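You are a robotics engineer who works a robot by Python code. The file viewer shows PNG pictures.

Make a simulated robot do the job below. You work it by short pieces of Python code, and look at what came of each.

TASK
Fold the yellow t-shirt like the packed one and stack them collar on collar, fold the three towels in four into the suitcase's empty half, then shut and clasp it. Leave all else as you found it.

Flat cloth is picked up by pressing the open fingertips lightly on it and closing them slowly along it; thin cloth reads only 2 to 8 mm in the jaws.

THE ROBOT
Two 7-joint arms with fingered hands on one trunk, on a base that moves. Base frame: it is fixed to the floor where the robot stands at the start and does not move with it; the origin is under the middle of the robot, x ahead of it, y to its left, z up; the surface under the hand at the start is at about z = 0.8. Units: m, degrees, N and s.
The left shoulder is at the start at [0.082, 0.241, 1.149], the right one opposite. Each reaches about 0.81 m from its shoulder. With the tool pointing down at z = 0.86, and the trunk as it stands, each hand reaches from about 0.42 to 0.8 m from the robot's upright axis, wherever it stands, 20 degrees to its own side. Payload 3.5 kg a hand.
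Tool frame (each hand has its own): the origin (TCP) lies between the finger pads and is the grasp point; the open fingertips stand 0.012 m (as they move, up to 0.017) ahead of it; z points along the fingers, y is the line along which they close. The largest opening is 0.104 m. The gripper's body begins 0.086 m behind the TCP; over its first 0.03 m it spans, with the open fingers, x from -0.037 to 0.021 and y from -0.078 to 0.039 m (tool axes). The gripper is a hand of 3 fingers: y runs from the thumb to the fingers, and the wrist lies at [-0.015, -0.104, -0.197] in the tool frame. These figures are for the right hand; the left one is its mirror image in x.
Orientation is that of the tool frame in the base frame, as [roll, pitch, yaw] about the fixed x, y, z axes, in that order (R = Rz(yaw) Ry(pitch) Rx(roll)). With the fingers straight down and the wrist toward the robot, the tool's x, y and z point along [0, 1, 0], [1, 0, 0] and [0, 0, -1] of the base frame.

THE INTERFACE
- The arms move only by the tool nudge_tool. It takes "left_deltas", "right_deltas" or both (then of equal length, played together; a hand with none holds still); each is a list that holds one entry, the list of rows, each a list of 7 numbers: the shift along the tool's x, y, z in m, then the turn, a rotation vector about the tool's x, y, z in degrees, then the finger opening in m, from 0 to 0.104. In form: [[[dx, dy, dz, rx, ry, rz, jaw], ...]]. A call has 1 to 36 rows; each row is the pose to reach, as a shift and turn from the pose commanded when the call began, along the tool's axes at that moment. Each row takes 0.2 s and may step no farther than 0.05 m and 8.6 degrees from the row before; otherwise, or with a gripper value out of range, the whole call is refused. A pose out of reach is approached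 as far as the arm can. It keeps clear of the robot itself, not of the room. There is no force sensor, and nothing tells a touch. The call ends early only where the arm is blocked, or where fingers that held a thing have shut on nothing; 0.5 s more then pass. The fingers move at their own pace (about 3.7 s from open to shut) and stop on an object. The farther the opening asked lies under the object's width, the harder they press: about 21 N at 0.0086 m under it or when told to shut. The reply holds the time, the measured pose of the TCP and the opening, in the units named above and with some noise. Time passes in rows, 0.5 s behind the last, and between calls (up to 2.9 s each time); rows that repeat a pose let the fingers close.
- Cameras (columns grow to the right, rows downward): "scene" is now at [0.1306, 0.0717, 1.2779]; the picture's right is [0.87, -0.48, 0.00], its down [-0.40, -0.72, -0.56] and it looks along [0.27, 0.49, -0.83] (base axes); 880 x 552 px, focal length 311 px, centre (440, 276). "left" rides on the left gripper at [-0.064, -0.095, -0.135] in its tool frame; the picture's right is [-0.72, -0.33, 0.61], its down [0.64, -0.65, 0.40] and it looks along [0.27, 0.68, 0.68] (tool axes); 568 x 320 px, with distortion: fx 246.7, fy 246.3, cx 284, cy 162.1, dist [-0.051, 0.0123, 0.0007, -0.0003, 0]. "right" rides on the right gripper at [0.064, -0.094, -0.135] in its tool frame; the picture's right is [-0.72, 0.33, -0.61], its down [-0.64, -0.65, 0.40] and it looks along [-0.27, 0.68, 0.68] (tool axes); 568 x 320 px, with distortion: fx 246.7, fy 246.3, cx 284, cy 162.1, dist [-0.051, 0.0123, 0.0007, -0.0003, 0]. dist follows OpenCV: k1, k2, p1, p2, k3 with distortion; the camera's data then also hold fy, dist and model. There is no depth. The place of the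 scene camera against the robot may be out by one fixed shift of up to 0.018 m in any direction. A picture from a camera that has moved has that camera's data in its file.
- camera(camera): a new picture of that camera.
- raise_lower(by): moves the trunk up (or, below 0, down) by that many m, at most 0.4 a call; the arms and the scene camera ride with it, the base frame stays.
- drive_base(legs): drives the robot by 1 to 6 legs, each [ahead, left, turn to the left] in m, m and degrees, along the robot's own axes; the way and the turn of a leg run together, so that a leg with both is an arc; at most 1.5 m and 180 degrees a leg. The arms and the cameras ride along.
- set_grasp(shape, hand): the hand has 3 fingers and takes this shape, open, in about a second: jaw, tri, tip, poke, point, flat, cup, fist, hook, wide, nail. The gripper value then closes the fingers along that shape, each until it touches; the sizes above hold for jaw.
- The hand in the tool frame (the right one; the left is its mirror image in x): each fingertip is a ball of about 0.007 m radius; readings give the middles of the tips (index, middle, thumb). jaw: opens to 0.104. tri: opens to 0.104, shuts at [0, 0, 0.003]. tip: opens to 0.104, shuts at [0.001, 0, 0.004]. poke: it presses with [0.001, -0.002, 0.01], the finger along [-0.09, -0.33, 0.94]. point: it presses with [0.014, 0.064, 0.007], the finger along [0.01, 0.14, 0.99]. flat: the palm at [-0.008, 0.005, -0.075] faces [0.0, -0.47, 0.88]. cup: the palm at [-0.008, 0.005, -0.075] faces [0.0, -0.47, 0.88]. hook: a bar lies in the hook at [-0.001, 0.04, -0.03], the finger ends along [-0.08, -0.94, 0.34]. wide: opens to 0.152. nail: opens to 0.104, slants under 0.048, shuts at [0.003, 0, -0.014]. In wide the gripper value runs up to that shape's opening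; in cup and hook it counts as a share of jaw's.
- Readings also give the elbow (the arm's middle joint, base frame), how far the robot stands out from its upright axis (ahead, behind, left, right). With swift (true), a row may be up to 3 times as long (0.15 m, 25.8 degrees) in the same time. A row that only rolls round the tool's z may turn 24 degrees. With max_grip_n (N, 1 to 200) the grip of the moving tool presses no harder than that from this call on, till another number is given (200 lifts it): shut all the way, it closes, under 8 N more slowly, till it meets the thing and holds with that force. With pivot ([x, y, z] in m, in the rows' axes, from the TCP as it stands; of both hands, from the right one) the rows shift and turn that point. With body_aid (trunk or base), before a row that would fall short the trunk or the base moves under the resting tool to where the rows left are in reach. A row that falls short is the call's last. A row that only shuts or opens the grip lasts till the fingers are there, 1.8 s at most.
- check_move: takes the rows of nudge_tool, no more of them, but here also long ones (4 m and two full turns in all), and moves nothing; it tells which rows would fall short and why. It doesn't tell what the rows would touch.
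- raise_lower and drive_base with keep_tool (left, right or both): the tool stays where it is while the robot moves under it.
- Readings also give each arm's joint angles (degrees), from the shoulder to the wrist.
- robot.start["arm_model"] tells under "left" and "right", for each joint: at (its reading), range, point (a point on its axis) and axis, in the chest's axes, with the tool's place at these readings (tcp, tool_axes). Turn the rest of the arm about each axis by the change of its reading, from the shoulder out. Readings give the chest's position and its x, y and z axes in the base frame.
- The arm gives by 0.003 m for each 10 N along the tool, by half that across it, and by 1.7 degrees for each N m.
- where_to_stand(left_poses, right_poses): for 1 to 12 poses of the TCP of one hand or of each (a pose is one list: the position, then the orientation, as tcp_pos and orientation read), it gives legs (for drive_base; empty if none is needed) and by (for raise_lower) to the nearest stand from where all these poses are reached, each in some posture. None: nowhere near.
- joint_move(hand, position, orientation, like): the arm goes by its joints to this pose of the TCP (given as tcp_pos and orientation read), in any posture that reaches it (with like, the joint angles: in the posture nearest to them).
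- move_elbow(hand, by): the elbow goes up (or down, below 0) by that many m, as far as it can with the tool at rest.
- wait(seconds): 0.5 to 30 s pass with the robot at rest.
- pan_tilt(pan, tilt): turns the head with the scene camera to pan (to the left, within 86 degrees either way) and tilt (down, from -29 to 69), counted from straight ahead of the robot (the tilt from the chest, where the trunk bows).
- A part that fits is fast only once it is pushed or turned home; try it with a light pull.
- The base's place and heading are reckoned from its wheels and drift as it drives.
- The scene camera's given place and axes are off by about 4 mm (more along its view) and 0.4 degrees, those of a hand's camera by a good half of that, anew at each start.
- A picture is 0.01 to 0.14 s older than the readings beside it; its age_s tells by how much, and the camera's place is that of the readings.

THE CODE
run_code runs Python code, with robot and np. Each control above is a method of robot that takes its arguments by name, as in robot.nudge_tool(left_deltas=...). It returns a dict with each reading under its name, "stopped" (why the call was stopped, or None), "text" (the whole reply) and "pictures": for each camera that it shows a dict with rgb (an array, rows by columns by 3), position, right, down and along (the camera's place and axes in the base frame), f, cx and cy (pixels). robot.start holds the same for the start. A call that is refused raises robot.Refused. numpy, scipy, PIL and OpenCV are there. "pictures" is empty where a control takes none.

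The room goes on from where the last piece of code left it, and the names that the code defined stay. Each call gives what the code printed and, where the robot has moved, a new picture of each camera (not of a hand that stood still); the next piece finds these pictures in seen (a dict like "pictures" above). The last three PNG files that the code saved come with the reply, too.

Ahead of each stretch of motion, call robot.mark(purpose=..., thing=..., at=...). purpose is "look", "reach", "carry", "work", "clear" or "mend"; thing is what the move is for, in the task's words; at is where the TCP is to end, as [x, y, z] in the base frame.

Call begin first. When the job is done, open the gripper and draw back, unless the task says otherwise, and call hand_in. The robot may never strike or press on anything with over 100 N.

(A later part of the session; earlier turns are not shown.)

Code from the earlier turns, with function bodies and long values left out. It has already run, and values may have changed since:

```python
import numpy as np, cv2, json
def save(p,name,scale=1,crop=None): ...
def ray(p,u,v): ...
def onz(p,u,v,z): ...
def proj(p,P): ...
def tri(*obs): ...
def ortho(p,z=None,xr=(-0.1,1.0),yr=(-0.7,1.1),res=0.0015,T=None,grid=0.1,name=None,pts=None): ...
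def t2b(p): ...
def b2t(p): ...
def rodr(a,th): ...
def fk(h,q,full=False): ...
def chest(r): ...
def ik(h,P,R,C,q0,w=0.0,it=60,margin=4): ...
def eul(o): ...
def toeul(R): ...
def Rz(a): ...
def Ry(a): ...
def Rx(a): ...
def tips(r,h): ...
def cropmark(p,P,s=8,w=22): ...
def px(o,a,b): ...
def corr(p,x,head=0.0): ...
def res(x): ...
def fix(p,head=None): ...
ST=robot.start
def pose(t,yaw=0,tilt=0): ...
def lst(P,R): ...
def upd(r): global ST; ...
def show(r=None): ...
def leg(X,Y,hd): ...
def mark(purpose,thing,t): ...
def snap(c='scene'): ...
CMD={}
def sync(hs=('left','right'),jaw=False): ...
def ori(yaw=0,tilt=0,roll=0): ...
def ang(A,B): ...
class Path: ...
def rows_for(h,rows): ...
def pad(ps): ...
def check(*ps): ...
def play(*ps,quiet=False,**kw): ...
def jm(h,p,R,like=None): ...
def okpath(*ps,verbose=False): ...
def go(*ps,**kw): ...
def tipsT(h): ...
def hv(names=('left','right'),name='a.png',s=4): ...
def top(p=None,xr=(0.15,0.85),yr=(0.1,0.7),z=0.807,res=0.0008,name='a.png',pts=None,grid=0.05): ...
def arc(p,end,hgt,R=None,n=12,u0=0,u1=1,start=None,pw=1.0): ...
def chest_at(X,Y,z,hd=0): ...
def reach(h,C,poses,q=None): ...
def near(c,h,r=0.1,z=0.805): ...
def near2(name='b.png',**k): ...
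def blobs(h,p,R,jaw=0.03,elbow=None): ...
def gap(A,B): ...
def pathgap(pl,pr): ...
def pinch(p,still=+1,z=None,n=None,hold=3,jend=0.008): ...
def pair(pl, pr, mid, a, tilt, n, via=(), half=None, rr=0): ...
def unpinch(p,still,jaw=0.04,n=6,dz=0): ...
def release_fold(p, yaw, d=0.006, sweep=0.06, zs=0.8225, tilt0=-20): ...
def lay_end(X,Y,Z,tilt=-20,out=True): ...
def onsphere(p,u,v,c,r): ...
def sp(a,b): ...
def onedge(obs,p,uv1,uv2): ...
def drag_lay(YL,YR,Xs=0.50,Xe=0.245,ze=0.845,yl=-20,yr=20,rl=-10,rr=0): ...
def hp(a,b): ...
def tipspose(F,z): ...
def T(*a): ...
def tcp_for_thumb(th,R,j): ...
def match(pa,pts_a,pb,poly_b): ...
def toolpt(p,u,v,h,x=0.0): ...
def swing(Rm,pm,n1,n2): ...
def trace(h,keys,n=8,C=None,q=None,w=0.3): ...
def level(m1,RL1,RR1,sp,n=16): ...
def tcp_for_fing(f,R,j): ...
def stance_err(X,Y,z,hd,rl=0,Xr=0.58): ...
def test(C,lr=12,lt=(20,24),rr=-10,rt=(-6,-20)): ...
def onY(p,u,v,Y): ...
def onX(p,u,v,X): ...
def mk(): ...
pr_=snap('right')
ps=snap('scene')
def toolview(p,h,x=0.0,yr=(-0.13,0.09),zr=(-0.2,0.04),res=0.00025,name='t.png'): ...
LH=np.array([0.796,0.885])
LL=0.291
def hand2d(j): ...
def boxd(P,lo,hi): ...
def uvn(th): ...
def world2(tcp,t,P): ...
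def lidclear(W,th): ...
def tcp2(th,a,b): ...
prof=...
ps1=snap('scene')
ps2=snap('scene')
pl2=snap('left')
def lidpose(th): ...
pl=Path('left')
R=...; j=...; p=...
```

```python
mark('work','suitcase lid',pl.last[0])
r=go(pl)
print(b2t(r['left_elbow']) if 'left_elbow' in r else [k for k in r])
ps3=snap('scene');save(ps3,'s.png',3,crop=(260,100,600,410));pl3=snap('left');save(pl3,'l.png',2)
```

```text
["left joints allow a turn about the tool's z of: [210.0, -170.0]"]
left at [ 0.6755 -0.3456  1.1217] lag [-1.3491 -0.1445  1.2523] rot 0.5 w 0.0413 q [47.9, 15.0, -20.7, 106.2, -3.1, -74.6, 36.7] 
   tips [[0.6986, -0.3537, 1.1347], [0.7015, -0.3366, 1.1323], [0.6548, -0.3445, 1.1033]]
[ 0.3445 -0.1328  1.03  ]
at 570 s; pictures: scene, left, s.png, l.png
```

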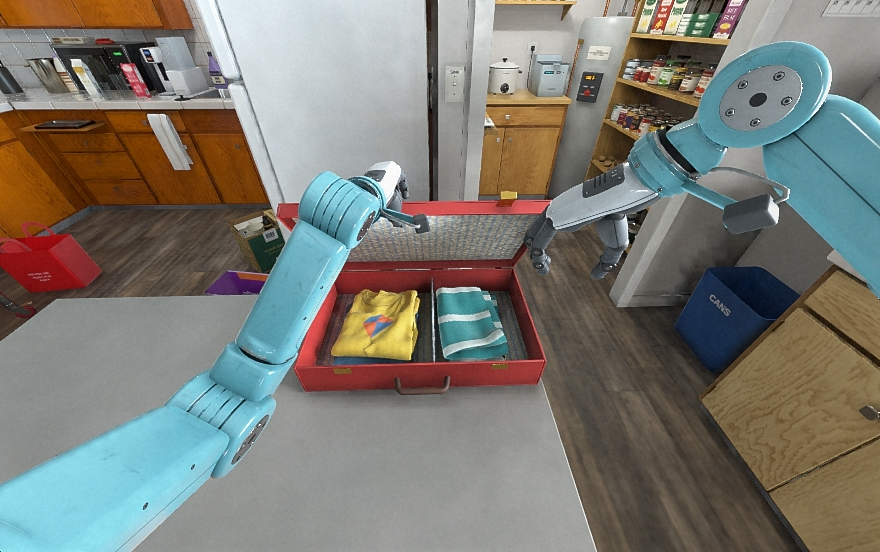

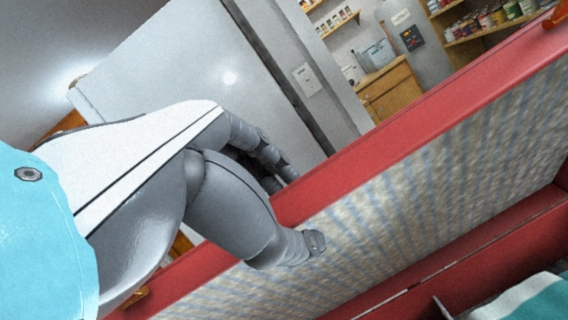

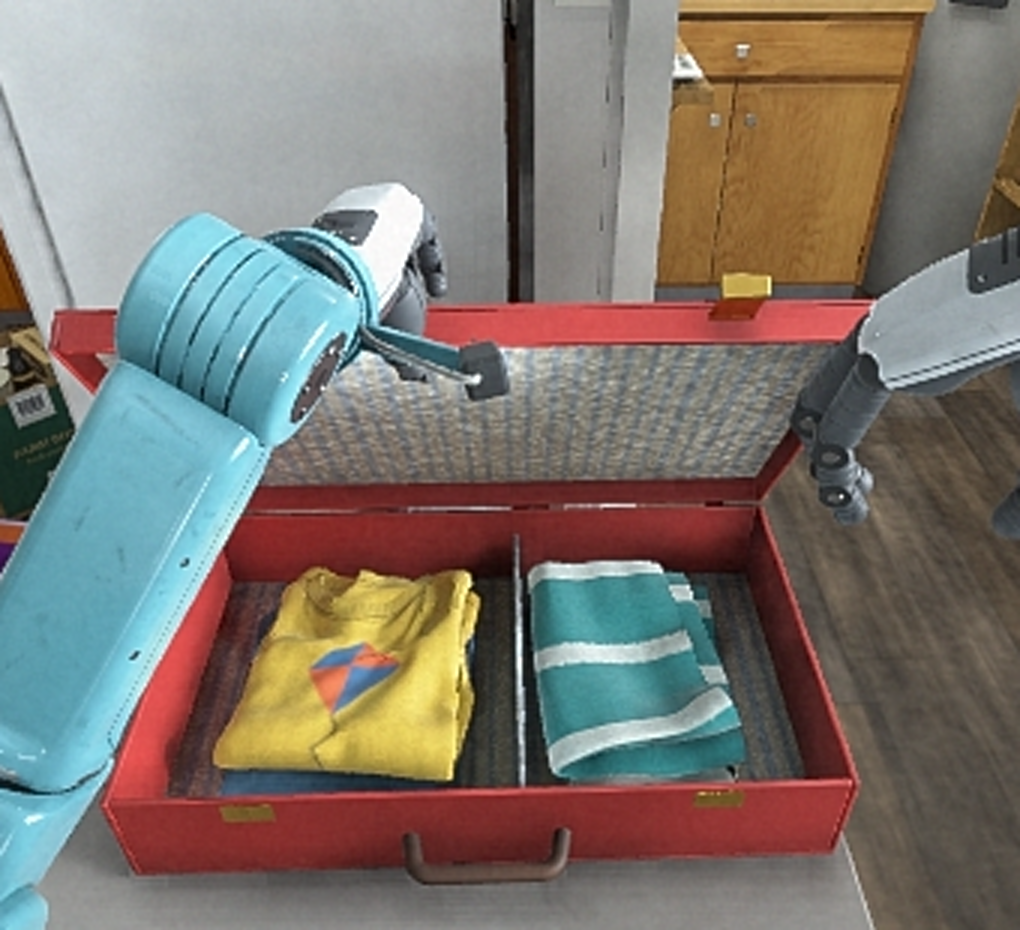

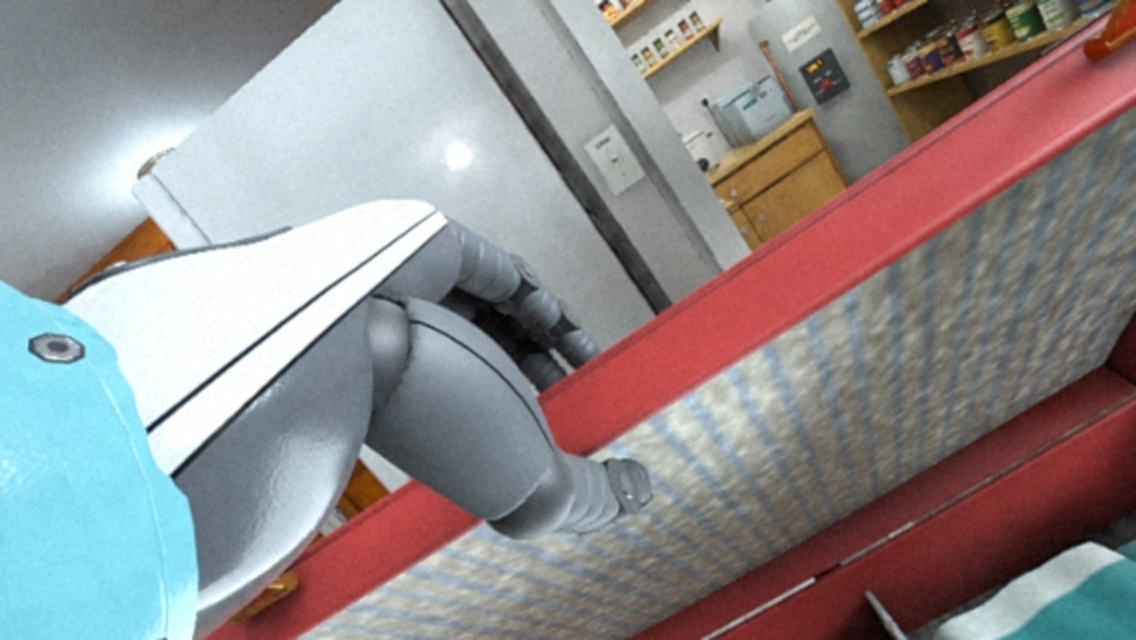

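```python
KH=0.055
def f2(P,Y=-0.35): return np.array([P[0]-KH*(P[1]-Y),P[2]])
def ray2(p,u,v):
    o,dv=ray(p,u,v);o=b2t(o);dv=b2t(dv);a=f2(o);b=f2(o+dv);return a,(b-a)/np.linalg.norm(b-a)
def X2(A,B):
    a,da=ray2(*A);b,db=ray2(*B);s=np.linalg.solve(np.array([da,-db]).T,b-a);return (a+s[0]*da).round(4)
I=X2((pl3,400,160),(ps3,460,215));O=X2((pl3,400,113.5),(ps3,460,201))
print(I,O,np.linalg.norm(I-O),np.linalg.norm(I-LH),np.degrees(np.arctan2(I[1]-LH[1],LH[0]-I[0])))
print('hinge',X2((pl3,480,235),(ps3,460,269)))
print('front rim',f2(b2t(onz(ps3,420,363,0.884))))
print('model edge at 60',LH+LL*uvn(60)[0])
```

```text
[0.6369 1.1277] [0.6668 1.1394] 0.03210763149159397 0.2902001033769629 56.75348264416054
hinge [0.8912 0.8062]
front rim [0.5063 0.884 ]
model edge at 60 [0.6505 1.137 ]
at 570 s; pictures: none, as the robot has not moved
```

```python
pl=Path('left')
for th in (58,54,49,43,37,31,25,20,15,11,8,6,5):
    p,R,j,t=lidpose(th);pl.add(p,R,0.04 if th>45 else (0.046 if th>28 else (0.052 if th>17 else (0.057 if th>10 else 0.061))))
C=chest(ST);q=ST['left_joint angles']
for x in pl.rows:
    q,e,el=ik('left',t2b(x[0]),x[1],C,q,w=0.0)
print(q.round(0),b2t(el))
mark('work','suitcase lid',pl.last[0])
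r=go(pl);print(b2t(r['left_elbow']))
ps4=snap('scene');save(ps4,'s.png',3,crop=(260,200,600,460));pl4=snap('left');save(pl4,'l.png',2)
```

```text
[  2.  14. -26. 114. -57. -39.  71.] [ 0.1409 -0.0802  0.9346]
["left joints allow a turn about the tool's z of: [320.0, -20.0]"]
left at [ 0.5449 -0.3396  0.9297] lag [-1.0298 -0.9273  0.7333] rot 0.4 w 0.0622 q [2.3, 14.3, -26.5, 113.7, -57.5, -39.2, 71.8] 
   tips [[0.571, -0.3478, 0.9562], [0.574, -0.3309, 0.9553], [0.5222, -0.339, 0.8973]]
[ 0.1414 -0.0788  0.935 ]
at 574 s; pictures: scene, left, s.png, l.png
```

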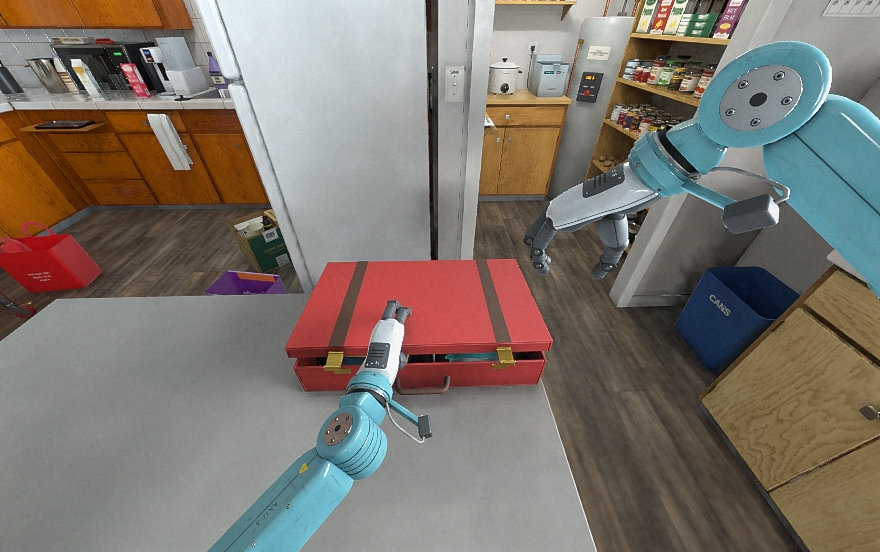

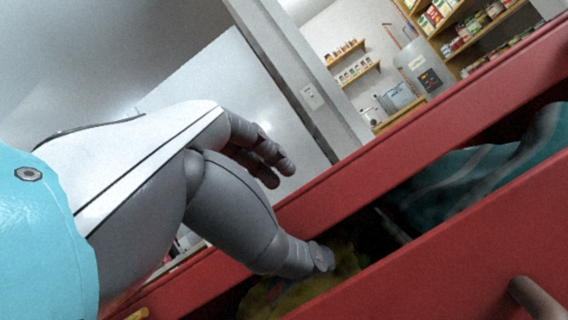

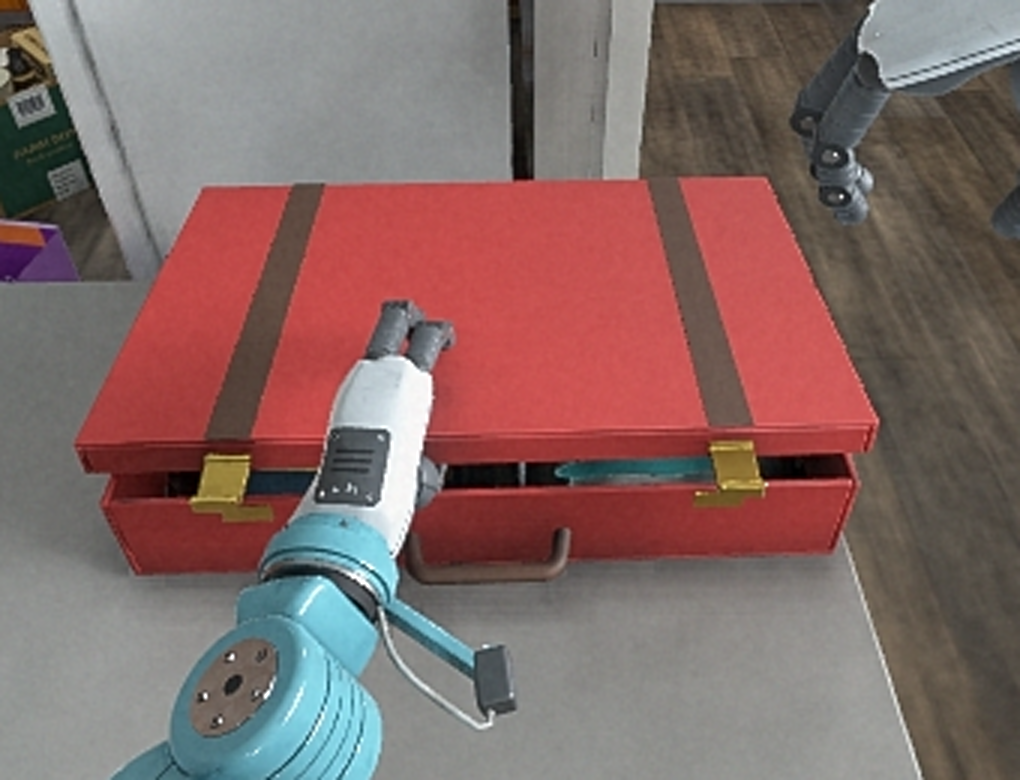

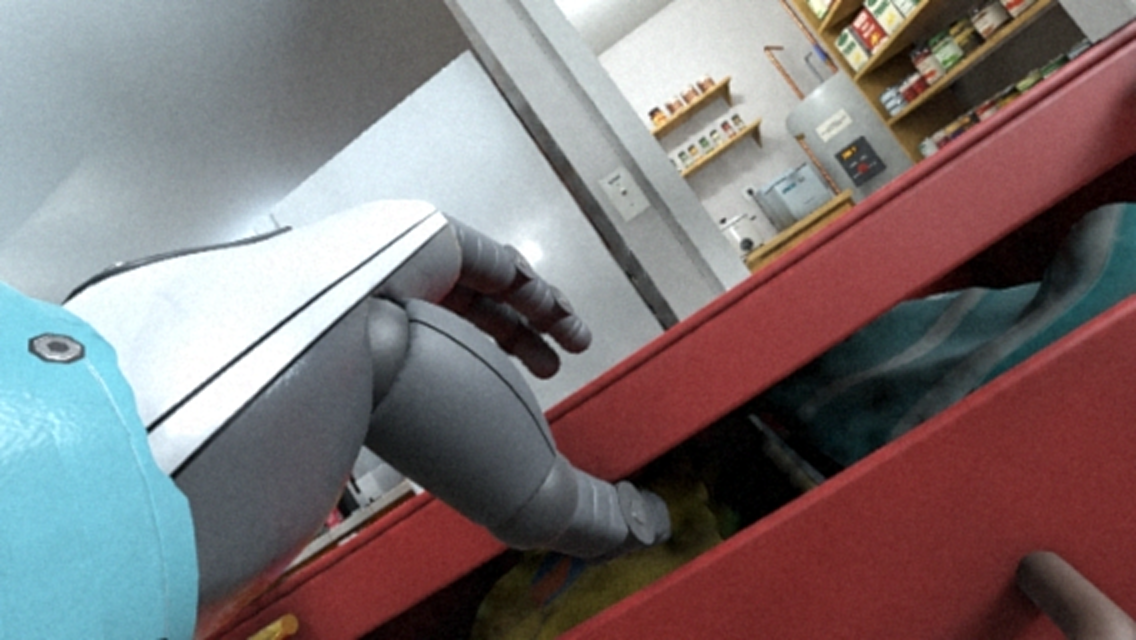

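```python
print('lid rim',X2((pl4,400,183),(ps4,460,352.3)),'lid top',X2((pl4,400,123),(ps4,460,342.7)))
print('case rim',X2((pl4,450,220),(ps4,470,361.7)))
for uv in ((400,183),(300,243),(500,124),(450,220),(330,291),(540,165)): print(uv,[f2(onX(pl4,*uv,X)).round(4) for X in (0.503,)], onX(pl4,*uv,0.503))
toolview(pl4,'left',yr=(-0.08,0.06),zr=(-0.08,0.04),res=0.00015,name='t.png')
```

```text
lid rim [0.506  0.9155] lid top [0.5079 0.9411]
case rim [0.5053 0.8865]
(400, 183) [array([0.5058, 0.9156])] [ 0.503  -0.4005  0.9156]
(300, 243) [array([0.5024, 0.9173])] [ 0.503  -0.3396  0.9173]
(500, 124) [array([0.509 , 0.9128])] [ 0.503  -0.4584  0.9128]
(450, 220) [array([0.5063, 0.8861])] [ 0.503  -0.4108  0.8861]
(330, 291) [array([0.5024, 0.8873])] [ 0.503  -0.3388  0.8873]
(540, 165) [array([0.5092, 0.8851])] [ 0.503  -0.4626  0.8851]
at 574 s; pictures: t.png
```

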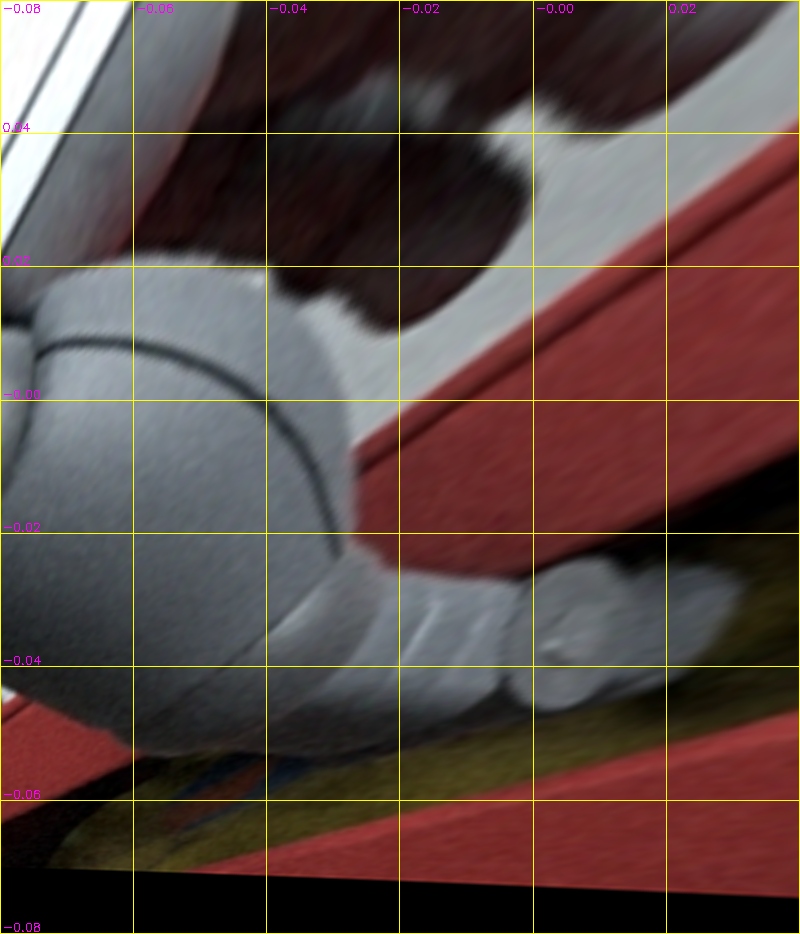

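```python
RL=ori(-3,50,-10);J=0.061
pl=Path('left');pr=Path('right')
for x,z in ((0.516,0.8965),(0.510,0.8952),(0.505,0.8945),(0.501,0.893),(0.497,0.8905),(0.493,0.8875),(0.488,0.887)):
    pl.add(tcp_for_thumb([x,-0.339,z],RL,J),RL,J)
pl.to(tcp_for_thumb([0.486,-0.213,0.922],RL,J),RL,J,n=8,via=[tcp_for_thumb([0.481,-0.315,0.91],RL,J),tcp_for_thumb([0.483,-0.265,0.925],RL,J)])
pr.hold(3).to([0.555,-0.345,0.955],ori(32,18,0),0.0,n=13,via=[[0.51,-0.47,1.04]])
print(pathgap(pl,pr),okpath(pl,pr,verbose=True))
C=chest(ST)
for p in (pl,pr):
    q=ST[p.h+'_joint angles'];zs=[]
    for x in p.rows: q,e,el=ik(p.h,t2b(x[0]),x[1],C,q,w=0.0);zs.append(el[2])
    print(q.round(0),b2t(el),min(zs))
```

```text
16 rows: every row is in reach
(0.097, 15) True
[-17.  32. -11. 130. -49. -35.  78.] [0.0903 0.0342 0.9826] 0.9342367786691729
[ 61.  -1. -65.  78.  30. -51.  22.] [ 0.2317 -0.6384  1.0676] 1.0676031739290894
at 574 s; pictures: scene
```

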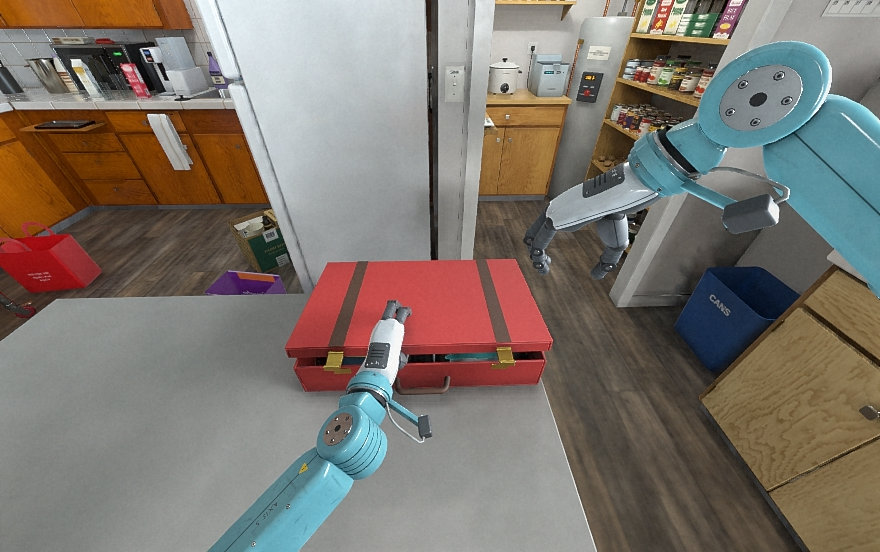

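```python
mark('reach','left clasp of the suitcase',pl.last[0])
r=go(pl,pr)
ps5=snap('scene');save(ps5,'s.png',3,crop=(260,200,600,460));pl5=snap('left');save(pl5,'l.png',2);pr5=snap('right');save(pr5,'r.png',2)
```

```text
["left joints allow a turn about the tool's z of: [80.0, -50.0]", "right joints allow a turn about the tool's z of: [80.0, -70.0]"]
left at [ 0.5084 -0.2149  0.9529] lag [-0.1761 -1.1291  0.2078] rot 0.3 w 0.0606 q [-16.9, 32.4, -11.0, 130.3, -49.9, -35.3, 79.3] 
   tips [[0.5345, -0.223, 0.9793], [0.5376, -0.2062, 0.9784], [0.4858, -0.2146, 0.9211]]
right at [ 0.5545 -0.3443  0.9559] lag [-0.543  0.657  0.9  ] rot 0.2 w 0.0 q [60.4, -1.5, -64.7, 77.8, 30.0, -50.9, 22.1] 
   tips [[0.5568, -0.3364, 0.9526], [0.5627, -0.3517, 0.9536], [0.5525, -0.3456, 0.953]]
at 577 s; pictures: scene, right, left, s.png, l.png, r.png
```

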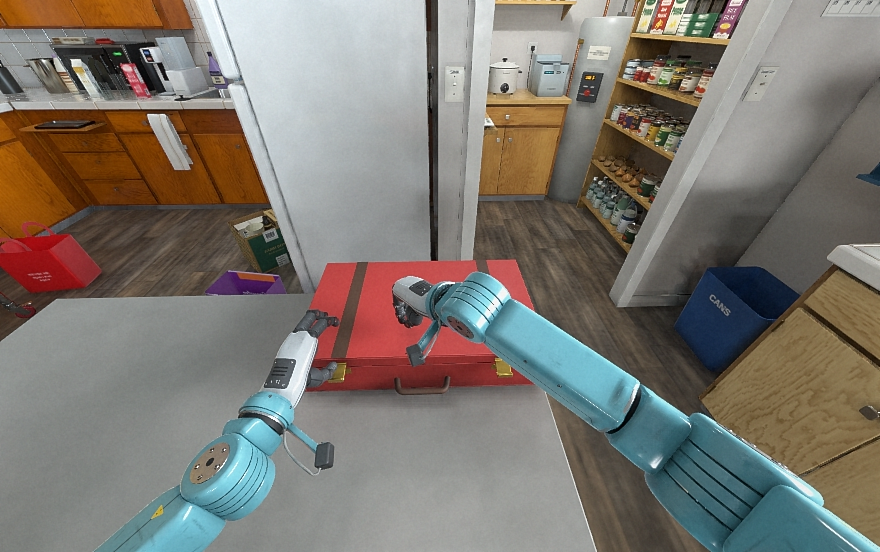

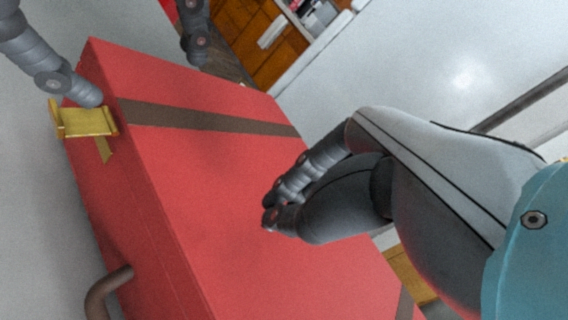

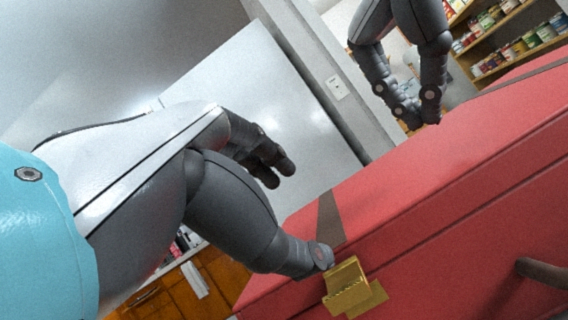

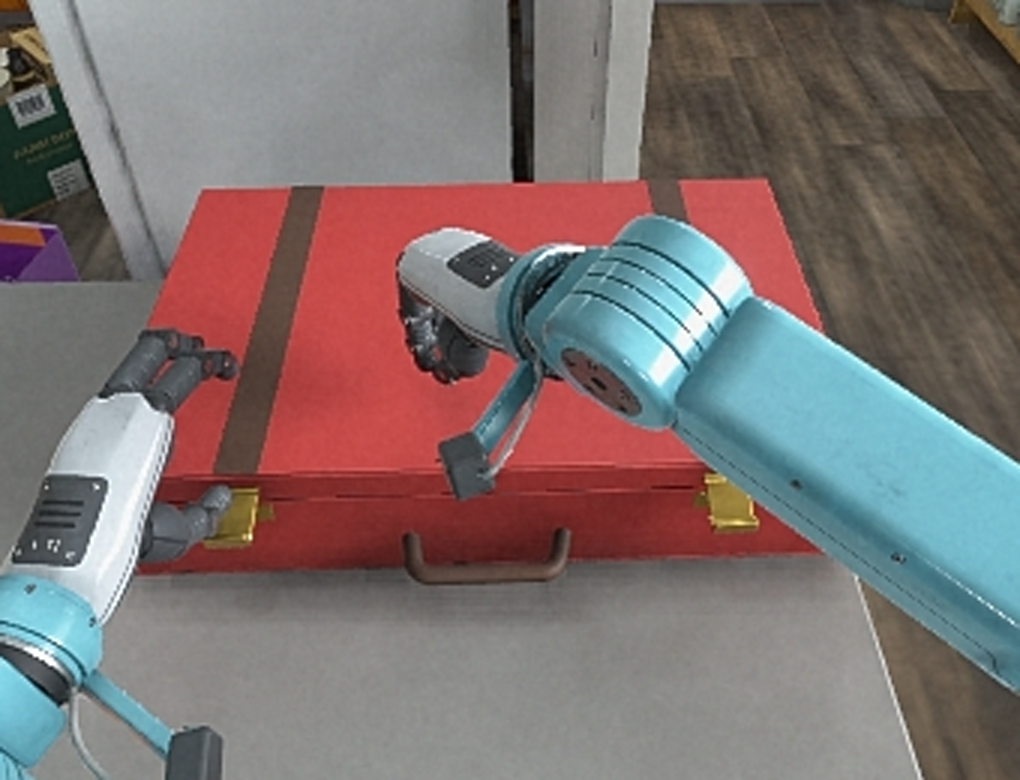

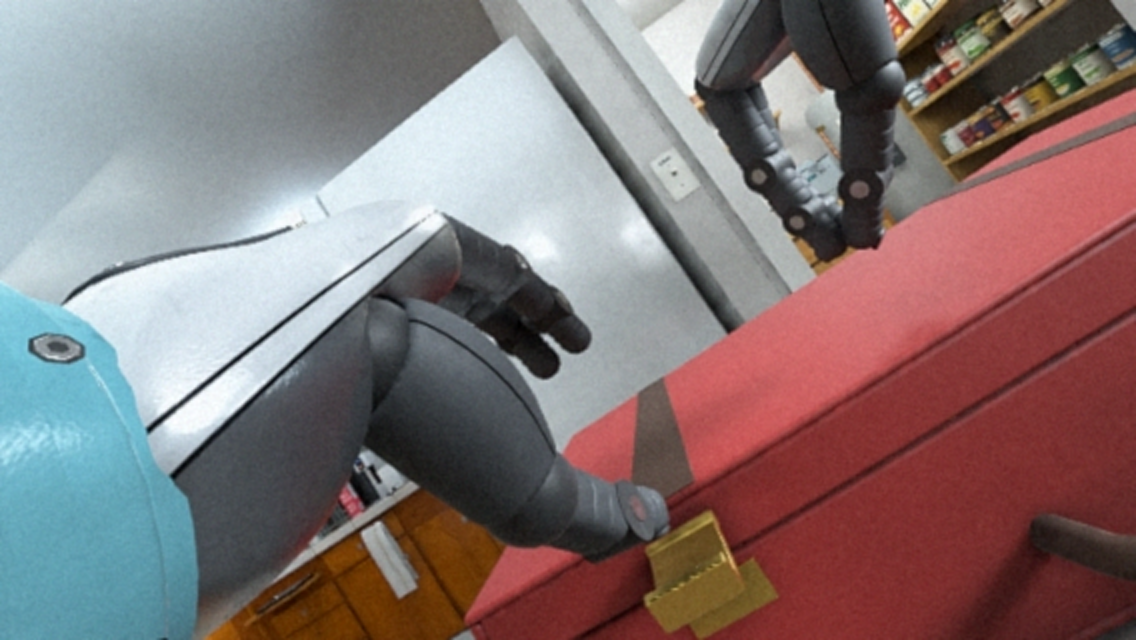

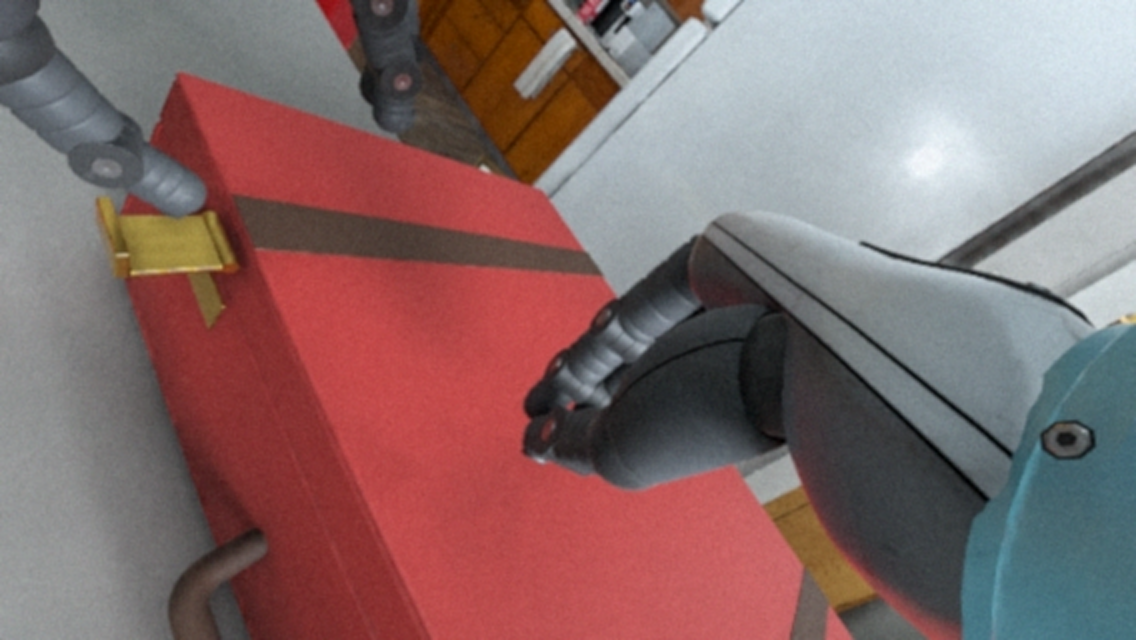

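```python
save(pl5,'l.png',10,crop=(305,235,405,320));save(pr5,'r.png',10,crop=(35,85,135,170))
```

```text
at 577 s; pictures: l.png, r.png
```

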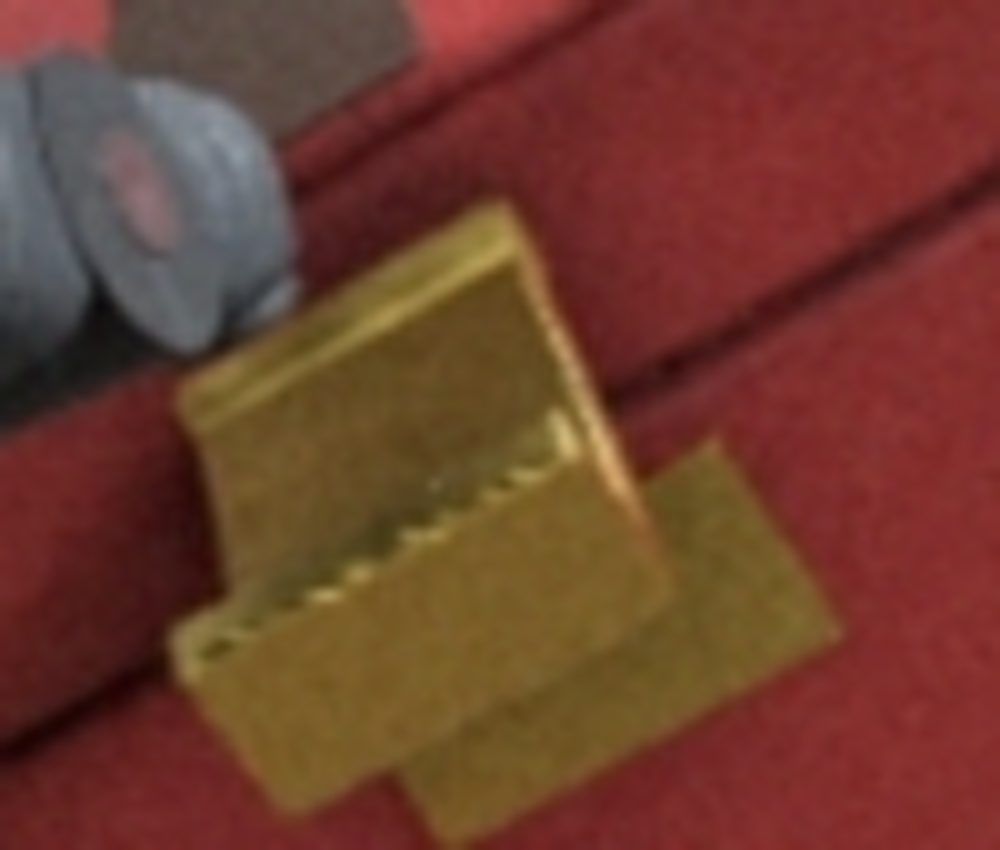

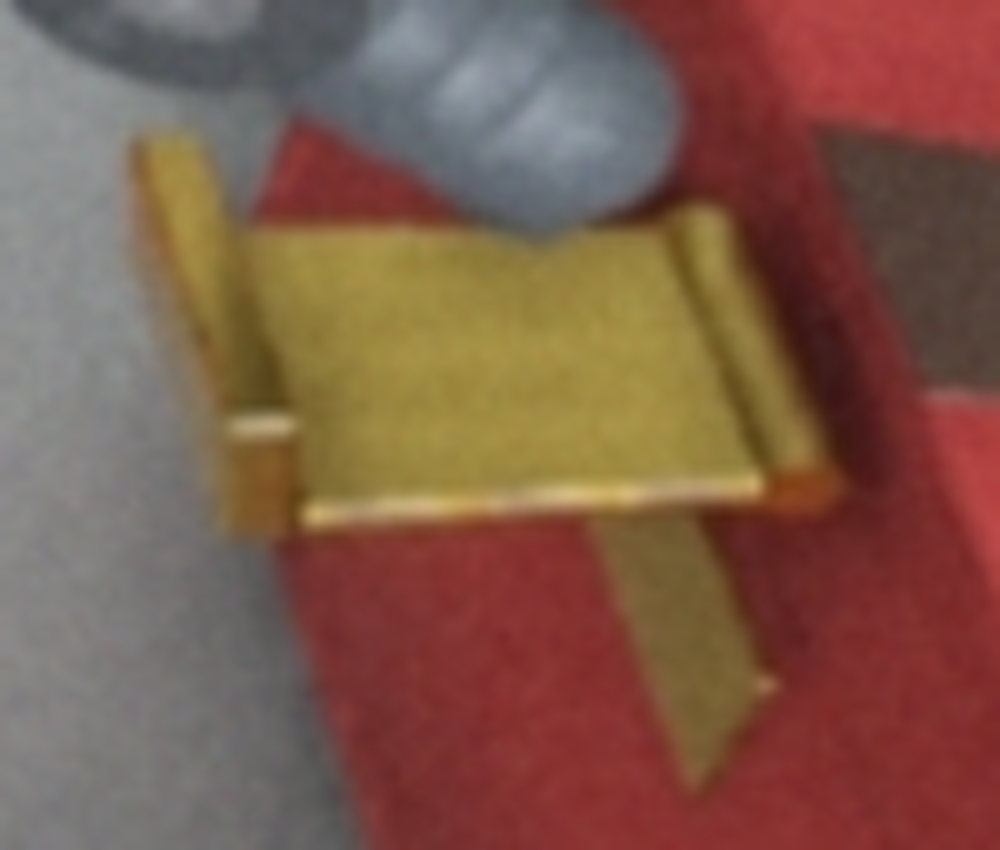

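```python
Lc=lambda u,v:(pl5,305+u/10-0.45,235+v/10-0.45);Rc=lambda u,v:(pr5,35+u/10-0.45,85+v/10-0.45)
print('barrel R end',T(Lc(515,235),Rc(803,490)))
print('barrel L end',T(Lc(185,405),Rc(695,215)))
print('tab top R',T(Lc(572,450),Rc(232,428)),'tab top L',T(Lc(180,670),Rc(135,140)))
print('tab bottom R',T(Lc(672,598),Rc(232,535)))
print('plate top R',T(Lc(718,440),Rc(770,685)),'plate bot R',T(Lc(843,632),Rc(695,793)))
print('strap edge R',T(Lc(420,60),Rc(922,392)))
print('thumb',tipsT('left')[2])
print('lid top FL',T((pl5,232,309),(pr5,89.5,36.5)))
print('R hasp (scene)',[b2t(onz(ps5,u,v,0.89)) for u,v in ((497,375),(513,375))])
```

```text
barrel R end (array([ 0.5073, -0.2324,  0.9016]), ([0.0003963657370066401, 0.00039636573700678484],))
barrel L end (array([ 0.5077, -0.2065,  0.9035]), ([0.0005710449481148804, 0.0005710449481147493],))
tab top R (array([ 0.4725, -0.2307,  0.9046]), ([0.0006303547747098192, 0.0006303547747096597],)) tab top L (array([ 0.4737, -0.2053,  0.9044]), ([0.0004047889094542136, 0.00040478890945403774],))
tab bottom R (array([ 0.4748, -0.2304,  0.8936]), ([0.0006916682082076906, 0.0006916682082076498],))
plate top R (array([ 0.5107, -0.2358,  0.881 ]), ([0.0007433240803398976, 0.0007433240803400579],)) plate bot R (array([ 0.5101, -0.2355,  0.8656]), ([0.0009414072579310551, 0.0009414072579313067],))
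strap edge R (array([ 0.5109, -0.2334,  0.9141]), ([0.0004915353701534962, 0.0004915353701535261],))
thumb [ 0.4858 -0.2146  0.9211]
lid top FL (array([ 0.5178, -0.1296,  0.9123]), ([8.006597431921992e-05, 8.006597431912283e-05],))
R hasp (scene) [array([ 0.4649, -0.5048,  0.89  ]), array([ 0.4627, -0.5339,  0.89  ])]
at 577 s; pictures: none, as the robot has not moved
```

```python
def hasp_pt(H,phi,r=0.022,h=0.0082):
    a=np.radians(phi);dx=-r*np.sin(a)-h*np.cos(a);dz=-r*np.cos(a)+h*np.sin(a)
    return np.array([H[0]+dx,H[1]-KH*dx,H[2]+dz])
HLf=[0.5075,-0.2195,0.902]
pl=Path('left');pr=Path('right')
pr.to([0.555,-0.345,0.926],n=3).add([0.555,-0.345,0.921]).add([0.555,-0.345,0.917])
pl.to(tcp_for_thumb(hasp_pt(HLf,80,h=0.012),RL,J),RL,J,n=4)
for phi in (76,64,52,40,29,19,10,3,0): pl.add(tcp_for_thumb(hasp_pt(HLf,phi),RL,J))
pl.add(tcp_for_thumb(hasp_pt(HLf,0,h=0.006),RL,J))
print(pathgap(pl,pr))
mark('work','left clasp of the suitcase',pl.last[0])
r=go(pl,pr)
ps6=snap('scene');pl6=snap('left');pr6=snap('right');save(pr6,'r.png',6,crop=(0,60,170,200));save(pl6,'l.png',6,crop=(260,190,420,320))
```

```text
(0.088, 13)
["left joints allow a turn about the tool's z of: [80.0, -50.0]", "right joints allow a turn about the tool's z of: [50.0, -60.0]"]
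left at [ 0.5198 -0.2209  0.9126] lag [-4.2027 -0.94    1.9078] rot 0.5 w 0.0611 q [-15.0, 26.2, -10.9, 120.9, -57.7, -28.1, 84.0] 
   tips [[0.5461, -0.229, 0.9389], [0.5492, -0.2122, 0.9379], [0.4967, -0.22, 0.8807]]
right at [ 0.5541 -0.3417  0.9241] lag [-0.9284  3.3219  7.1   ] rot 0.7 w 0.0 q [60.0, -1.0, -69.6, 74.3, 28.9, -44.3, 24.9] 
   tips [[0.5576, -0.3344, 0.9225], [0.5617, -0.3512, 0.9218], [0.5561, -0.3433, 0.9243]]
at 580 s; pictures: scene, right, left, r.png, l.png
```

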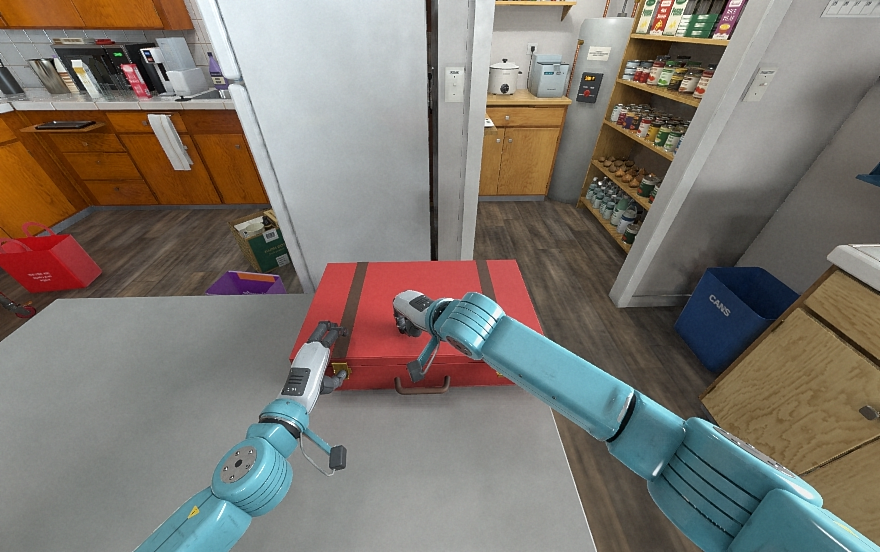

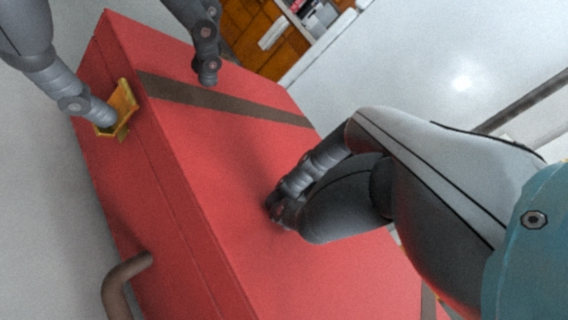

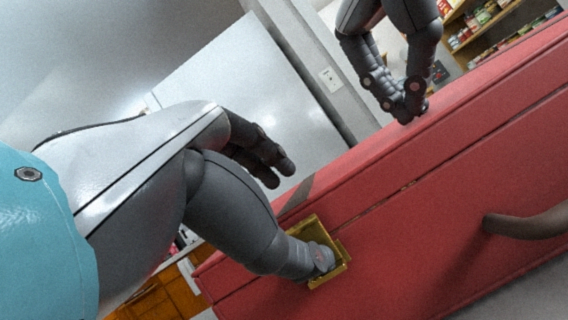

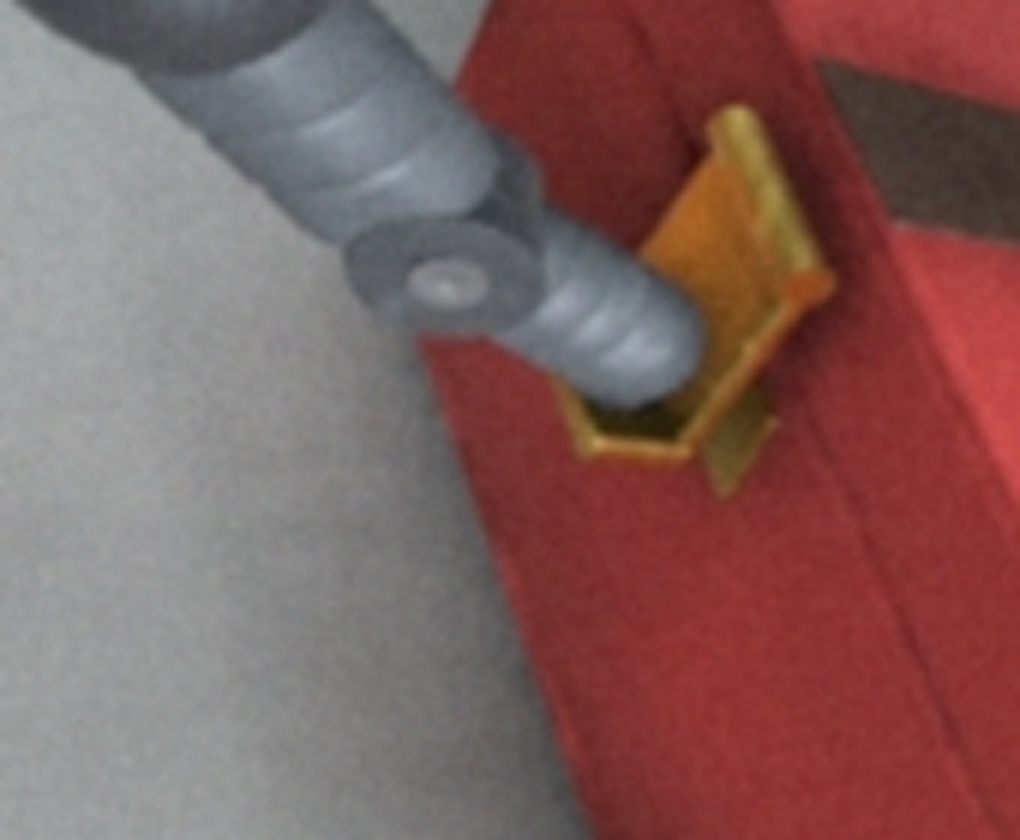

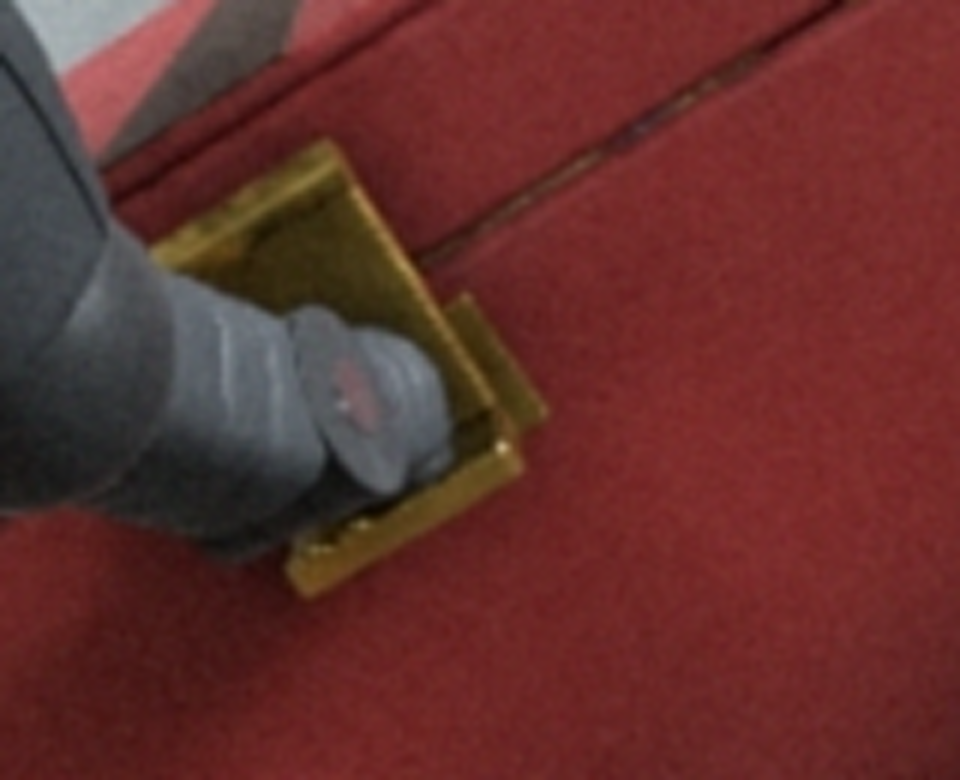

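```python
Lc=lambda u,v:(pl6,260+u/6-0.42,190+v/6-0.42);Rc=lambda u,v:(pr6,0+u/6-0.42,60+v/6-0.42)
print('barrel R end',T(Lc(342,165),Rc(810,287)))
print('tab outer bottom R',T(Lc(522,468),Rc(590,452)))
print('flap end R',T(Lc(518,440),Rc(688,455)))
print('plate top R',T(Lc(467,293),Rc(775,425)),'plate bot R',T(Lc(549,412),Rc(725,495)))
print(tipsT('left')[2])
```

```text
barrel R end (array([ 0.5073, -0.2328,  0.9017]), ([0.0002924437606789568, 0.00029244376067904154],))
tab outer bottom R (array([ 0.4946, -0.232 ,  0.8698]), ([0.000801144221583299, 0.000801144221583363],))
flap end R (array([ 0.5062, -0.2315,  0.868 ]), ([0.0014328501276418396, 0.00143285012764177],))
plate top R (array([ 0.51  , -0.2363,  0.8818]), ([8.370233871626786e-06, 8.370233871798077e-06],)) plate bot R (array([ 0.5097, -0.2361,  0.8668]), ([0.0007158538112650168, 0.0007158538112649329],))
[ 0.4967 -0.22    0.8807]
at 580 s; pictures: none, as the robot has not moved
```

```python
pl=Path('left');pr=Path('right')
pr.add(CMD['right'][0]+[0,0,-0.003])
for k in (0.5,1): pl.add(CMD['left'][0]+k*np.array([0.004,-0.0002,-0.0011]))
r=go(pl,pr)
pl7=snap('left');pr7=snap('right');save(pr7,'r.png',6,crop=(0,60,170,200));save(pl7,'l.png',6,crop=(260,190,420,320))
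```

```text
["left joints allow a turn about the tool's z of: [80.0, -50.0]", "right joints allow a turn about the tool's z of: [50.0, -60.0]"]
left at [ 0.5221 -0.2215  0.9121] lag [-5.9694 -1.3665  2.5078] rot 0.7 w 0.0622 q [-14.2, 26.7, -11.3, 120.5, -56.5, -28.5, 83.5] 
   tips [[0.5485, -0.2297, 0.9382], [0.5516, -0.2128, 0.9372], [0.4987, -0.2205, 0.8804]]
right at [ 0.5541 -0.3417  0.9239] lag [-0.9284  3.3219  9.9   ] rot 0.9 w 0.0 q [59.9, -1.1, -69.6, 74.0, 28.8, -44.0, 24.8] 
   tips [[0.5576, -0.3344, 0.9223], [0.5617, -0.3512, 0.9216], [0.5562, -0.3433, 0.9241]]
at 581 s; pictures: scene, r.png, l.png
```

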